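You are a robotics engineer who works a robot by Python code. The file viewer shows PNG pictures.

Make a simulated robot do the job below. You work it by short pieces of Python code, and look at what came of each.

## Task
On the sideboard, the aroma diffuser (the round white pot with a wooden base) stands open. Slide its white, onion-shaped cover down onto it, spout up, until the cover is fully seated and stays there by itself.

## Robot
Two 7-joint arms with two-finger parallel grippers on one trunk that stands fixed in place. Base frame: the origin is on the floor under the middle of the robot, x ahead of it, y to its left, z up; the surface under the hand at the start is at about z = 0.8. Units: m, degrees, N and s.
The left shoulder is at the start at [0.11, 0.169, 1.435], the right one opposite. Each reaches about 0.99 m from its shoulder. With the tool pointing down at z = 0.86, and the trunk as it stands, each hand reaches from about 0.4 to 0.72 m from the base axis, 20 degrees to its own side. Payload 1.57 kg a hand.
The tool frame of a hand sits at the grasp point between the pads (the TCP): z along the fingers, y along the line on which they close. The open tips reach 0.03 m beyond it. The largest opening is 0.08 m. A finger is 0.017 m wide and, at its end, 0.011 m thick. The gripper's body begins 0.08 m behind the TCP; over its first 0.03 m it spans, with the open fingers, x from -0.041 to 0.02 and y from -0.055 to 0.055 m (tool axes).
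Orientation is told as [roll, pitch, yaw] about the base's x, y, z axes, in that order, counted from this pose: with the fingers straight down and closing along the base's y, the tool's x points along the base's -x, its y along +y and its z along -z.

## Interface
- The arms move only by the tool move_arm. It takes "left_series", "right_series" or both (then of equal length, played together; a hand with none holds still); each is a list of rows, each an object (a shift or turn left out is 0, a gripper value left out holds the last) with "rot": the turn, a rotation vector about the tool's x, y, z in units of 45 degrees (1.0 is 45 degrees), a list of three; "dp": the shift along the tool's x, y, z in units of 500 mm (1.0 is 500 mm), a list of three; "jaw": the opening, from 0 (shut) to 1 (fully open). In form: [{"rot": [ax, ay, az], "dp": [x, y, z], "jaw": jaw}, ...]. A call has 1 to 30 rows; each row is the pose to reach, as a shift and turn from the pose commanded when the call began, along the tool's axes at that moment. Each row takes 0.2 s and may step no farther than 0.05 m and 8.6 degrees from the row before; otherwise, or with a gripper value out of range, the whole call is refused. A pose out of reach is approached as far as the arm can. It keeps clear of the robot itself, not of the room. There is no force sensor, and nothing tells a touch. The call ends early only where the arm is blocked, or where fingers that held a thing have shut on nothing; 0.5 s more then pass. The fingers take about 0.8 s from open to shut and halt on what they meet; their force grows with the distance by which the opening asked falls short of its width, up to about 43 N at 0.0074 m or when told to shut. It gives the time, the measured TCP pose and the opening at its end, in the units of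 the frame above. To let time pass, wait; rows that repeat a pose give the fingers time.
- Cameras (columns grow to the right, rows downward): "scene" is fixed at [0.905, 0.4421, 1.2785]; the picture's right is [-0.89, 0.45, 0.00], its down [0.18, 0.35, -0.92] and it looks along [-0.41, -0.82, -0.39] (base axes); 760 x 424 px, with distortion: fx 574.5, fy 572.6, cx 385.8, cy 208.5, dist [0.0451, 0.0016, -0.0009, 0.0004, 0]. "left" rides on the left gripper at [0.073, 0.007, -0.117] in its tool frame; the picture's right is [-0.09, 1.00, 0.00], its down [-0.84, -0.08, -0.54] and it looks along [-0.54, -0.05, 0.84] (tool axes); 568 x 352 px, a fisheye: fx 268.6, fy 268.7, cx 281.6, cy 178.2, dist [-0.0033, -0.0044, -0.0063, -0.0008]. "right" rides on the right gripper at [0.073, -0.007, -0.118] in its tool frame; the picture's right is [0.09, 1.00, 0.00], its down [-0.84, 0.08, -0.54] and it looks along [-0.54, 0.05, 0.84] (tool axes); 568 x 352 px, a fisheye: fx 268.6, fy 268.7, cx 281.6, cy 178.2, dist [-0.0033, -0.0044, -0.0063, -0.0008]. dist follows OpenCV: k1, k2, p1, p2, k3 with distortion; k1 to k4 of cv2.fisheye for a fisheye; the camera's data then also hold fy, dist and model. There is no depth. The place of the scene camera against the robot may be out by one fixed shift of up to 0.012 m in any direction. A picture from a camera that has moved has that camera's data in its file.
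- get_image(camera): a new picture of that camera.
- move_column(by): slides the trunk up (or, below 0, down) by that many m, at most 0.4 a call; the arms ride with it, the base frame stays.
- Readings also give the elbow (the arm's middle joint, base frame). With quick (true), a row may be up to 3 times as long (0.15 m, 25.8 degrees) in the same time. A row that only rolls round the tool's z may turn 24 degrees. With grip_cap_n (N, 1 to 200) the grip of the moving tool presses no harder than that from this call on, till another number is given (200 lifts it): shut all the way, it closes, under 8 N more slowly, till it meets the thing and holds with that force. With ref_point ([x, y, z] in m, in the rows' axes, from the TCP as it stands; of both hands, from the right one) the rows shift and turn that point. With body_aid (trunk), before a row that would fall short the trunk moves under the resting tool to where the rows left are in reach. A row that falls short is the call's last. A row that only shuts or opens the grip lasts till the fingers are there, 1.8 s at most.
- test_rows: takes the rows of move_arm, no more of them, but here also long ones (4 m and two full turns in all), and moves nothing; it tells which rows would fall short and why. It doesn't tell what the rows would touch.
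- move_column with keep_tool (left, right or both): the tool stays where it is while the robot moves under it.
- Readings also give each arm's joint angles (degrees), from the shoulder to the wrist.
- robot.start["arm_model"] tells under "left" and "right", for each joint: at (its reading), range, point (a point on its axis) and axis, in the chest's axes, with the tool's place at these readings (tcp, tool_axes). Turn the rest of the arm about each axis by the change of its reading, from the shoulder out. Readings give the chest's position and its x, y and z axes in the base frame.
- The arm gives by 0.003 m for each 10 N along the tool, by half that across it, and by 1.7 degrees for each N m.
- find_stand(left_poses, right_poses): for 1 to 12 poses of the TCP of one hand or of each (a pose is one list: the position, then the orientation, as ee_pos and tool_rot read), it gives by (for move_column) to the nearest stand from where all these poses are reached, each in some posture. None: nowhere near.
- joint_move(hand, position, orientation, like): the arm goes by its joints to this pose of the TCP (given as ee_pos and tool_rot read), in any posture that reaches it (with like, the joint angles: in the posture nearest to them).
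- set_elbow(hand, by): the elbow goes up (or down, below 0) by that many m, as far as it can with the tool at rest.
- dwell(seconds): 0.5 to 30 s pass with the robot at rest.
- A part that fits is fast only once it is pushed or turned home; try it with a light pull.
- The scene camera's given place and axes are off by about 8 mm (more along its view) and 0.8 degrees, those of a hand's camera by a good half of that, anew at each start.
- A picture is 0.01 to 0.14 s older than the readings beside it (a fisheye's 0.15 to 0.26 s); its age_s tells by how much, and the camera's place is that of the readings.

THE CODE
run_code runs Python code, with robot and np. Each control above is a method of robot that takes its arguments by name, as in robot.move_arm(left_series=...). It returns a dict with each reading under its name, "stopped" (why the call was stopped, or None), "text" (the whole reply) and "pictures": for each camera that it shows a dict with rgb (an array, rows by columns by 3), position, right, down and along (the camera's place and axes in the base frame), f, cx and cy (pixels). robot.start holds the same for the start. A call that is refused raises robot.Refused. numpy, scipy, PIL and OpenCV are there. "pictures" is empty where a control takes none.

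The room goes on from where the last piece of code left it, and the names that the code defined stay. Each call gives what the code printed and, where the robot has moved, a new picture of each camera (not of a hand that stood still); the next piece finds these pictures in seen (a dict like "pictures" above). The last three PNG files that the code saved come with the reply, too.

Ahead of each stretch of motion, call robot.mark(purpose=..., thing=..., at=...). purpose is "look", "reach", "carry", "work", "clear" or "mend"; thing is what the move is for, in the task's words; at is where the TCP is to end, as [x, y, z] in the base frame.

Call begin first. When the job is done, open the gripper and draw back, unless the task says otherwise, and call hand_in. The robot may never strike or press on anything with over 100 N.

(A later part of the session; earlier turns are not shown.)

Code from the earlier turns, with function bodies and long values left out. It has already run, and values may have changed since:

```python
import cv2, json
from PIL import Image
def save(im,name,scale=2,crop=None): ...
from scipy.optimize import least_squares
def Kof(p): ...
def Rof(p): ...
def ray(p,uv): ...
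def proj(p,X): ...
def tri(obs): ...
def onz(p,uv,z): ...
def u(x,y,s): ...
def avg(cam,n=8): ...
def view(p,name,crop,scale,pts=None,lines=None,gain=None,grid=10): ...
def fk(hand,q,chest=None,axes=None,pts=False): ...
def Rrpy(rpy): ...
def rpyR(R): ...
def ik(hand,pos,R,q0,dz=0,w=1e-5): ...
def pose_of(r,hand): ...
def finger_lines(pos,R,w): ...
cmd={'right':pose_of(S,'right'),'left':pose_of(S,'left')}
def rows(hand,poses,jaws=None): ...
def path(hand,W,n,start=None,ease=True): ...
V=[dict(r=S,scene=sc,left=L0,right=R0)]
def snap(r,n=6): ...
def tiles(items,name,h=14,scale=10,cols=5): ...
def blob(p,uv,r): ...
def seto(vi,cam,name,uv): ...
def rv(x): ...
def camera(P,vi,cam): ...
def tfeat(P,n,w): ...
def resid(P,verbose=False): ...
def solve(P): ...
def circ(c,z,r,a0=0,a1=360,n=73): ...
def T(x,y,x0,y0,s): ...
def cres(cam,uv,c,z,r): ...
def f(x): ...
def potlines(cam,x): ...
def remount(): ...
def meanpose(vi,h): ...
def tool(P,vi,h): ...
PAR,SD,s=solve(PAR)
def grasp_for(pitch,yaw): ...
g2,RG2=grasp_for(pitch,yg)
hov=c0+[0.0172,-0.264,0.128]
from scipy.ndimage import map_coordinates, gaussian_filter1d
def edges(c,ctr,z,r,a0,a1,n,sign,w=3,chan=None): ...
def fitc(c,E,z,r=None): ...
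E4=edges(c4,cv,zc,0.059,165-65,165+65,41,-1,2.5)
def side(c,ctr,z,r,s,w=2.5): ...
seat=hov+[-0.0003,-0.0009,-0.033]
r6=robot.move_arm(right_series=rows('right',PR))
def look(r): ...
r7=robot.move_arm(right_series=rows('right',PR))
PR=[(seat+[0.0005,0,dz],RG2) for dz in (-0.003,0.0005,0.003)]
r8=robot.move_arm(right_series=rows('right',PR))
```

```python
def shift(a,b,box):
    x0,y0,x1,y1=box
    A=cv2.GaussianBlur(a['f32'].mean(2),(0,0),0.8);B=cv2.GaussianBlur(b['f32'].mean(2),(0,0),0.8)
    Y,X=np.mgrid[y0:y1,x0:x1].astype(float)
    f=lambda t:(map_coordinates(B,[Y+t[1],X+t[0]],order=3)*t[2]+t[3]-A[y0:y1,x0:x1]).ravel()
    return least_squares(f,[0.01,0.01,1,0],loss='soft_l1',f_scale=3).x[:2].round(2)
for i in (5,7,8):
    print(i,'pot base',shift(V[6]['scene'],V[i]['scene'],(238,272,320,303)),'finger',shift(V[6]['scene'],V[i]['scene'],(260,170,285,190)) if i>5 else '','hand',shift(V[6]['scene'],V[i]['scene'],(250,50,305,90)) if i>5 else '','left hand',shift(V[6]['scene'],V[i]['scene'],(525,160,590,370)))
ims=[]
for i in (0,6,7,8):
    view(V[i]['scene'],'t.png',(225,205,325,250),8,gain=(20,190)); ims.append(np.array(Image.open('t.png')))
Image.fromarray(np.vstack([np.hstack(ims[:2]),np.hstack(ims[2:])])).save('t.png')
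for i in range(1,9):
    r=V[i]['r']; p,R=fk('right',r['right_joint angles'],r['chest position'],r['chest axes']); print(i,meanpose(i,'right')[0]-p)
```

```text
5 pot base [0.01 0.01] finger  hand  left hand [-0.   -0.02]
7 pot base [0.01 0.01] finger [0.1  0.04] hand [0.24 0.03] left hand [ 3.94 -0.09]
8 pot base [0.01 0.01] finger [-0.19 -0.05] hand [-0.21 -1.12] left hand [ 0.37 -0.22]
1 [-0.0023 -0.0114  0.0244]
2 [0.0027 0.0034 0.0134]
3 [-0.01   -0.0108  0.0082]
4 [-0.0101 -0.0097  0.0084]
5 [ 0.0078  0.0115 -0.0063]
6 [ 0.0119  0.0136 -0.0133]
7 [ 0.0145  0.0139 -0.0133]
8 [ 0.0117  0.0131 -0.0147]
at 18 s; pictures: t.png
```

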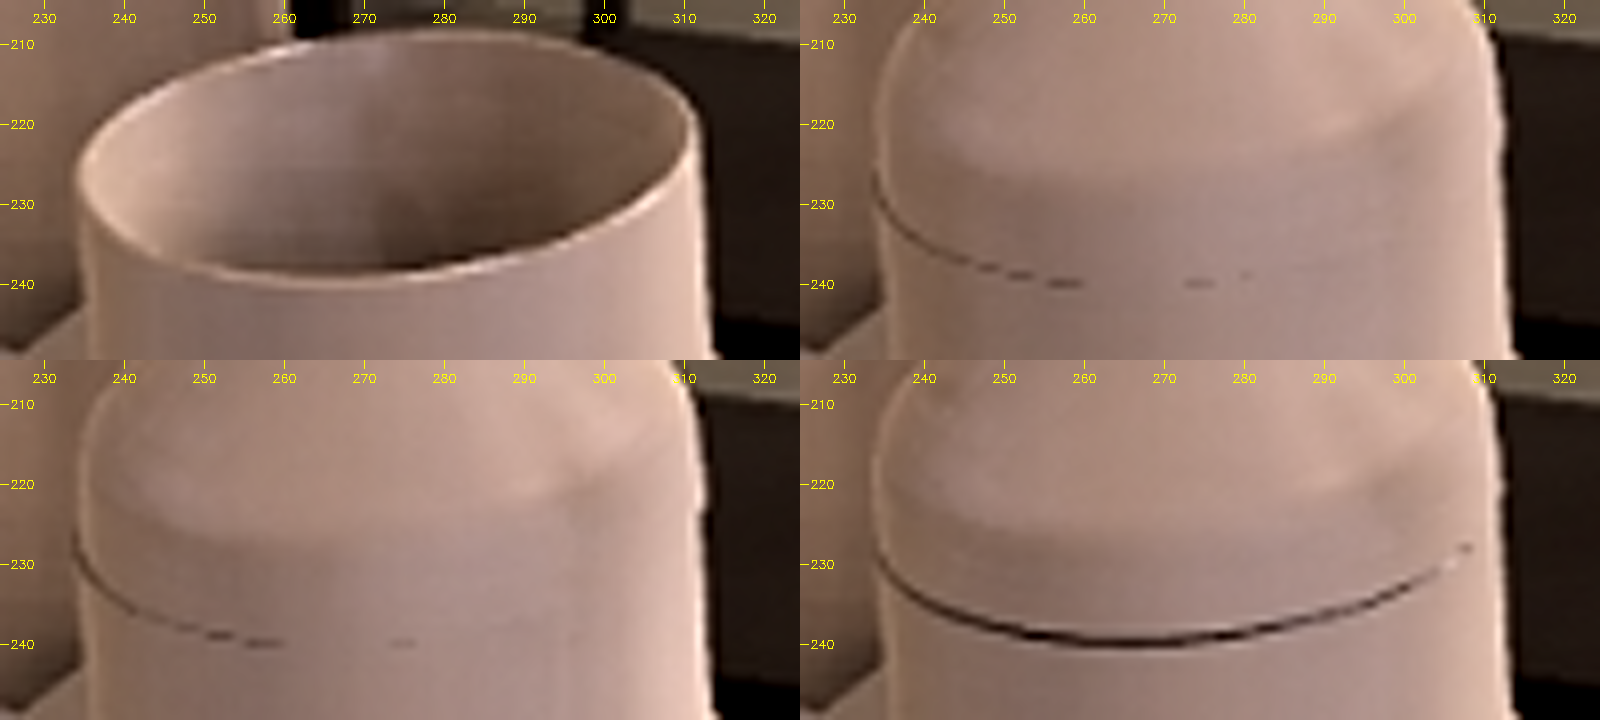

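```python
s2=seat+[0.0007,0.0002,0]
PR=[(s2+[0,0,dz],RG2) for dz in (0.009,0.015,0.016,0.011,0.006,0.002,-0.002,-0.005,-0.008,-0.011)]
robot.mark(purpose='work',thing='white onion-shaped cover',at=PR[-1][0].tolist())
r9=robot.move_arm(right_series=rows('right',PR)); print(r9['text'],r9['stopped']); cmd['right']=PR[-1]
look(r9)
i=9
print('pot base',shift(V[6]['scene'],V[i]['scene'],(238,272,320,303)),'hand',shift(V[6]['scene'],V[i]['scene'],(250,50,305,90)))
```

```text
t: 20.7
left_ee_pos: [0.7008, 0.2001, 1.0923]
left_tool_rot: [-0.1, 0.0, -14.8]
left_grip_width: 0.0801
left_joint angles: [33.7, 33.2, -20.5, 2.5, 6.5, -35.7, -6.1]
left_elbow: [0.5075, 0.2284, 1.3405]
right_ee_pos: [0.6914, -0.3483, 1.0027]
right_tool_rot: [-0.1, -10.6, -15.2]
right_grip_width: 0.0209
right_joint angles: [60.0, 26.9, -29.0, 4.3, -10.1, -30.6, 11.0]
right_elbow: [0.453, -0.3195, 1.2546]
right joints allow a turn about the tool's z of: [170.0, -180.0]
trunk travel left (down, up): [-0.749, 0.141]
chest position: [0.0009, 0.0008, 1.3482]
chest axes: [[1.0, 0.0, -0.0006], [0.0, 1.0, -0.001], [0.0006, 0.001, 1.0]] None
9 right [ 0.6914 -0.3483  1.0027] [ 0.6932 -0.3475  1.0043] [ -0.1 -10.6 -15.2] [ -0.0934 -10.3292 -15.1178]
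pot base [0.01 0.02] hand [0.8  0.13]
at 21 s; pictures: scene, a.png, b.png, c.png
```

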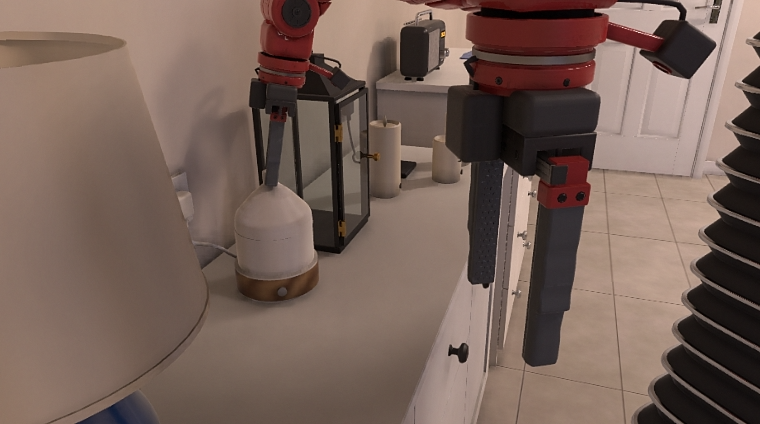

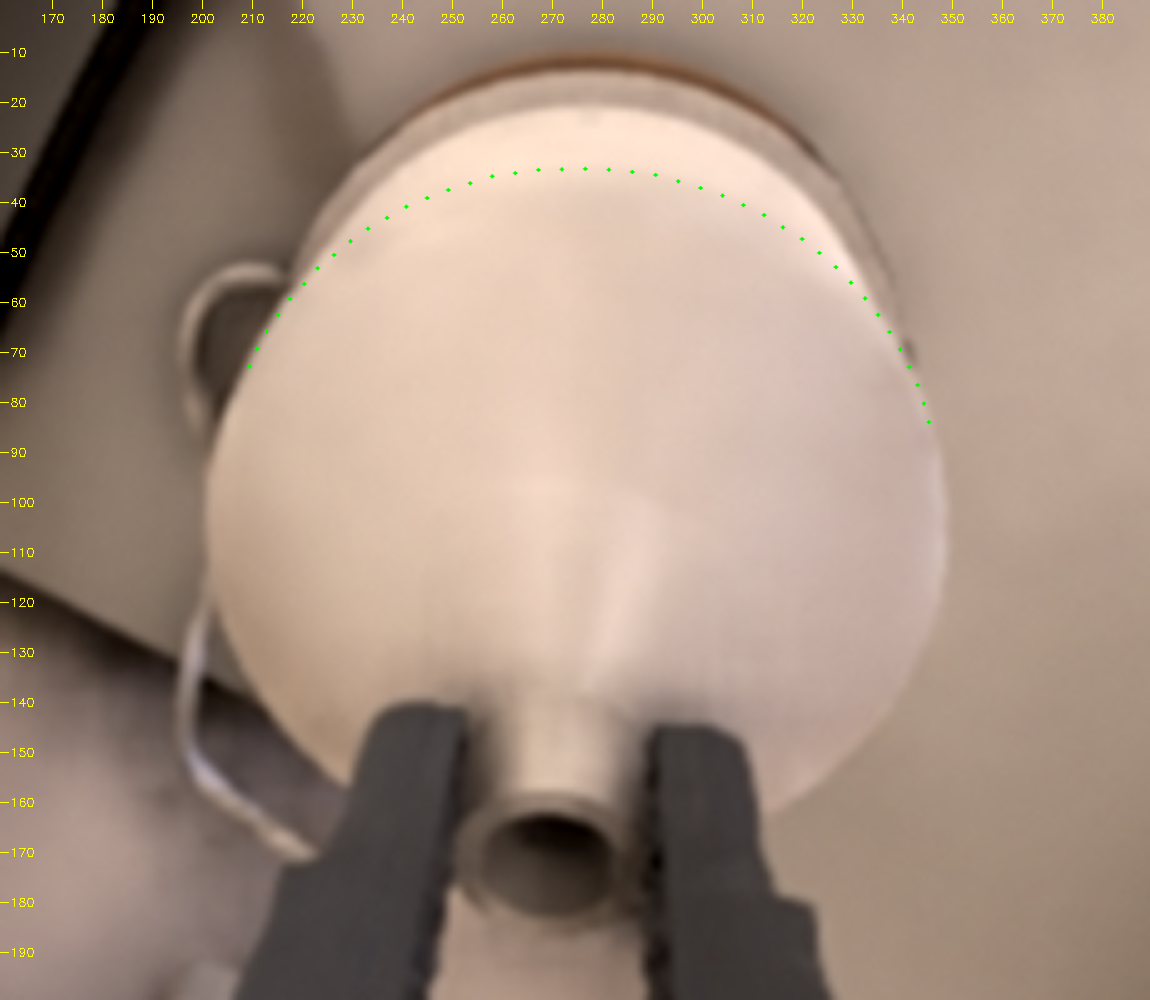

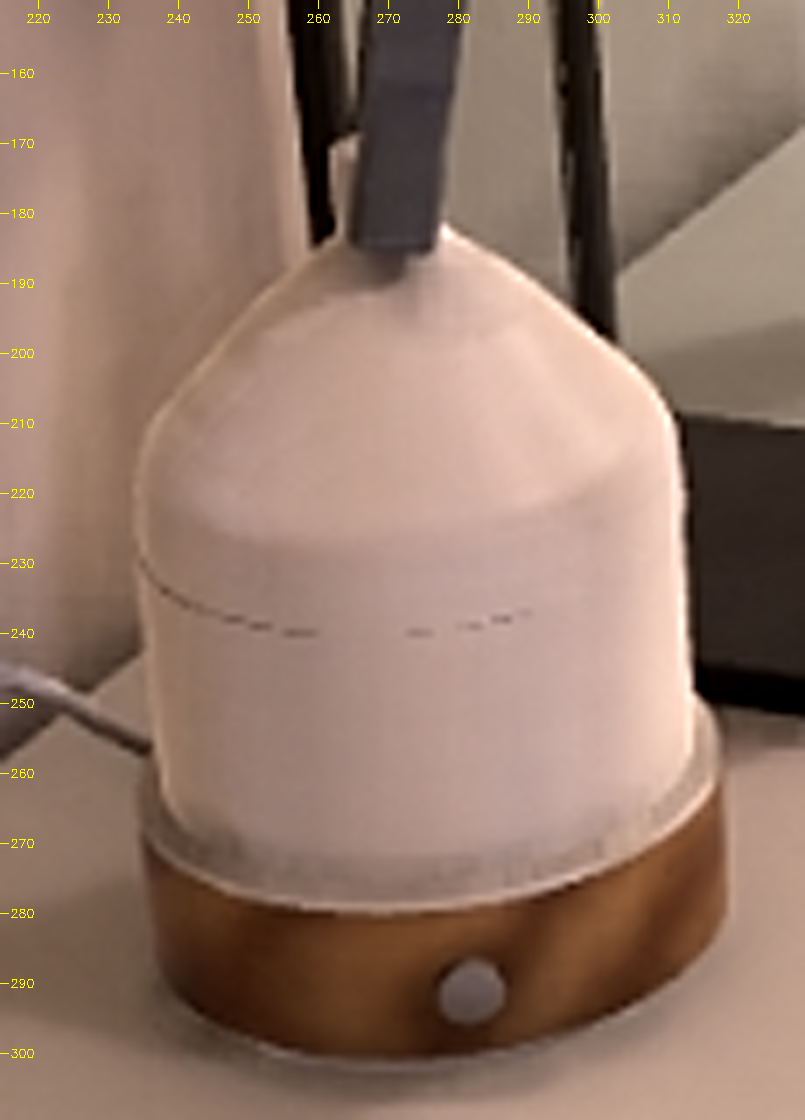

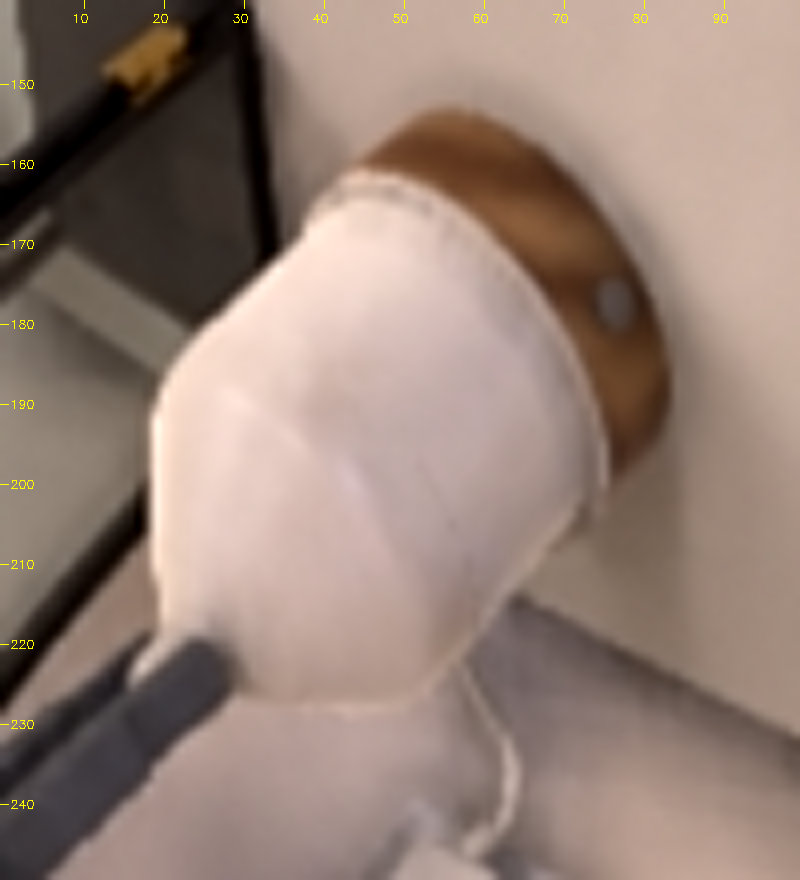

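```python
n0=s2+[0,0,-0.001]
end=np.array([0.68,-0.30,1.10])
up=path('right',[(n0+[-0.003,0.001,0.045],RG2),(end,RG2)],7,start=(n0,RG2))
PR=[(s2+[0,0,-0.005],RG2),(n0,RG2),(n0,RG2)]+up
J=[0,0,0.55,0.7,0.85,1,1,1,1,1]
r=robot.test_rows(right_series=rows('right',PR,J)); print(r['text'])
if 'every row' in r['text']:
    robot.mark(purpose='clear',thing='white onion-shaped cover',at=end.tolist())
    r10=robot.move_arm(right_series=rows('right',PR,J)); print(r10['text'],r10['stopped']); cmd['right']=PR[-1]
    v=snap(r10);i=len(V)-1
    cS=camera(PAR,i,'scene');cR=camera(PAR,i,'right')
    top_=np.array([0.6988,-0.3488,0.9935])
    view(cS,'b.png',(215,150,330,310),7,lines=[proj(cS,circ(top_,top_[2],0.011))])
    view(v['left'],'c.png',(0,140,100,250),8)
    print('pot base',shift(V[0]['scene'],v['scene'],(238,272,320,303)),'lantern',shift(V[0]['scene'],v['scene'],(330,200,366,255)),'lamp',shift(V[0]['scene'],v['scene'],(60,330,200,424)))
```

```text
every row is in reach
t: 23.6
left_ee_pos: [0.7033, 0.1974, 1.0913]
left_tool_rot: [-0.1, 0.1, -14.8]
left_grip_width: 0.0801
left_joint angles: [34.2, 33.1, -20.8, 2.7, 6.5, -35.8, -5.9]
left_elbow: [0.5075, 0.2284, 1.3405]
right_ee_pos: [0.6798, -0.2986, 1.1017]
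right_tool_rot: [0.0, -9.9, -14.8]
right_grip_width: 0.0799
right_joint angles: [65.0, 30.4, -35.0, 6.6, -2.5, -35.8, 19.0]
right_elbow: [0.4426, -0.3022, 1.3163]
right joints allow a turn about the tool's z of: [160.0, -190.0]
trunk travel left (down, up): [-0.749, 0.141]
chest position: [0.0047, -0.0012, 1.3507]
chest axes: [[1.0, 0.0, -0.0035], [0.0, 1.0, 0.0003], [0.0035, -0.0003, 1.0]] None
10 right [ 0.6798 -0.2986  1.1017] [ 0.6798 -0.2992  1.1022] [  0.   -9.9 -14.8] [  0.0234  -9.807  -14.9002]
pot base [0.01 0.02] lantern [0.01 0.  ] lamp [-0.04  0.03]
at 24 s; pictures: scene, right, b.png, c.png
```

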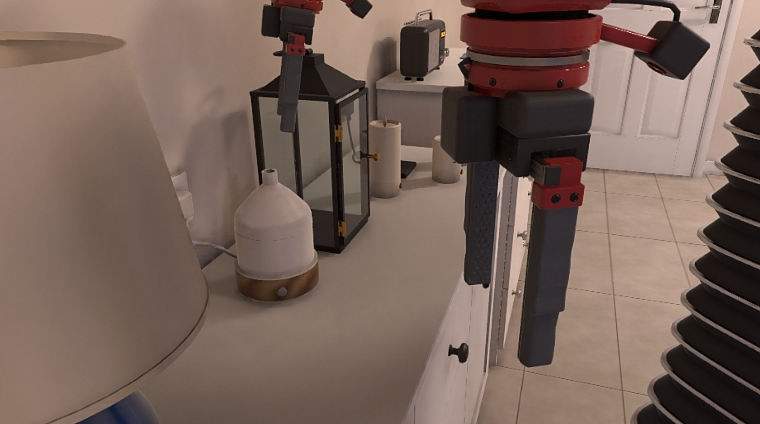

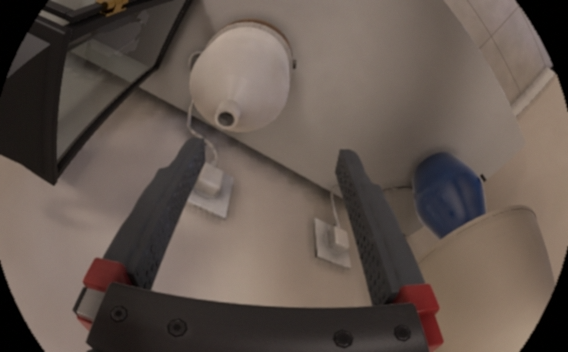

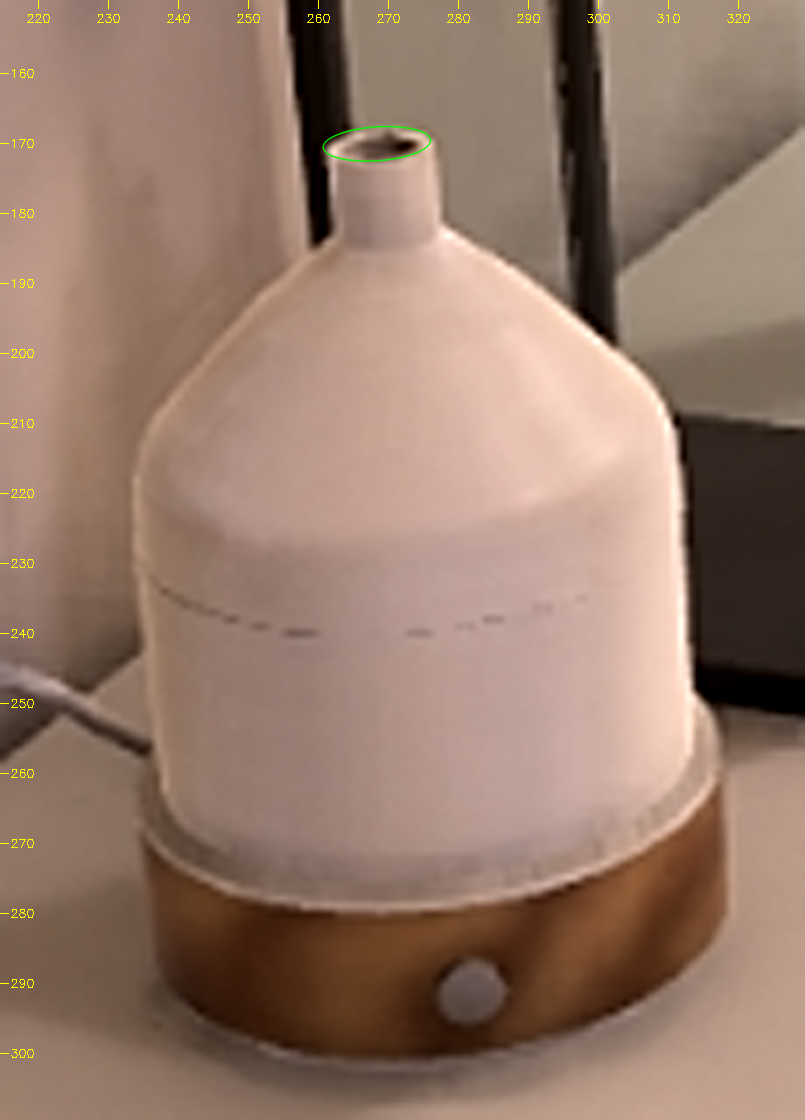

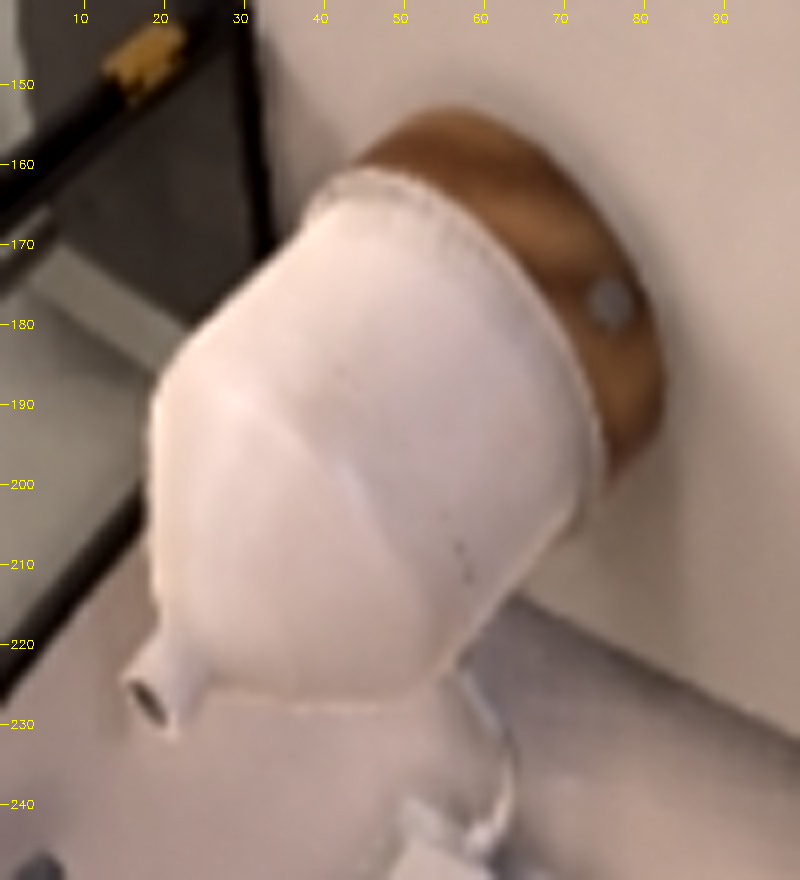

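Request:
hand_in()

```text
Handed in.
```

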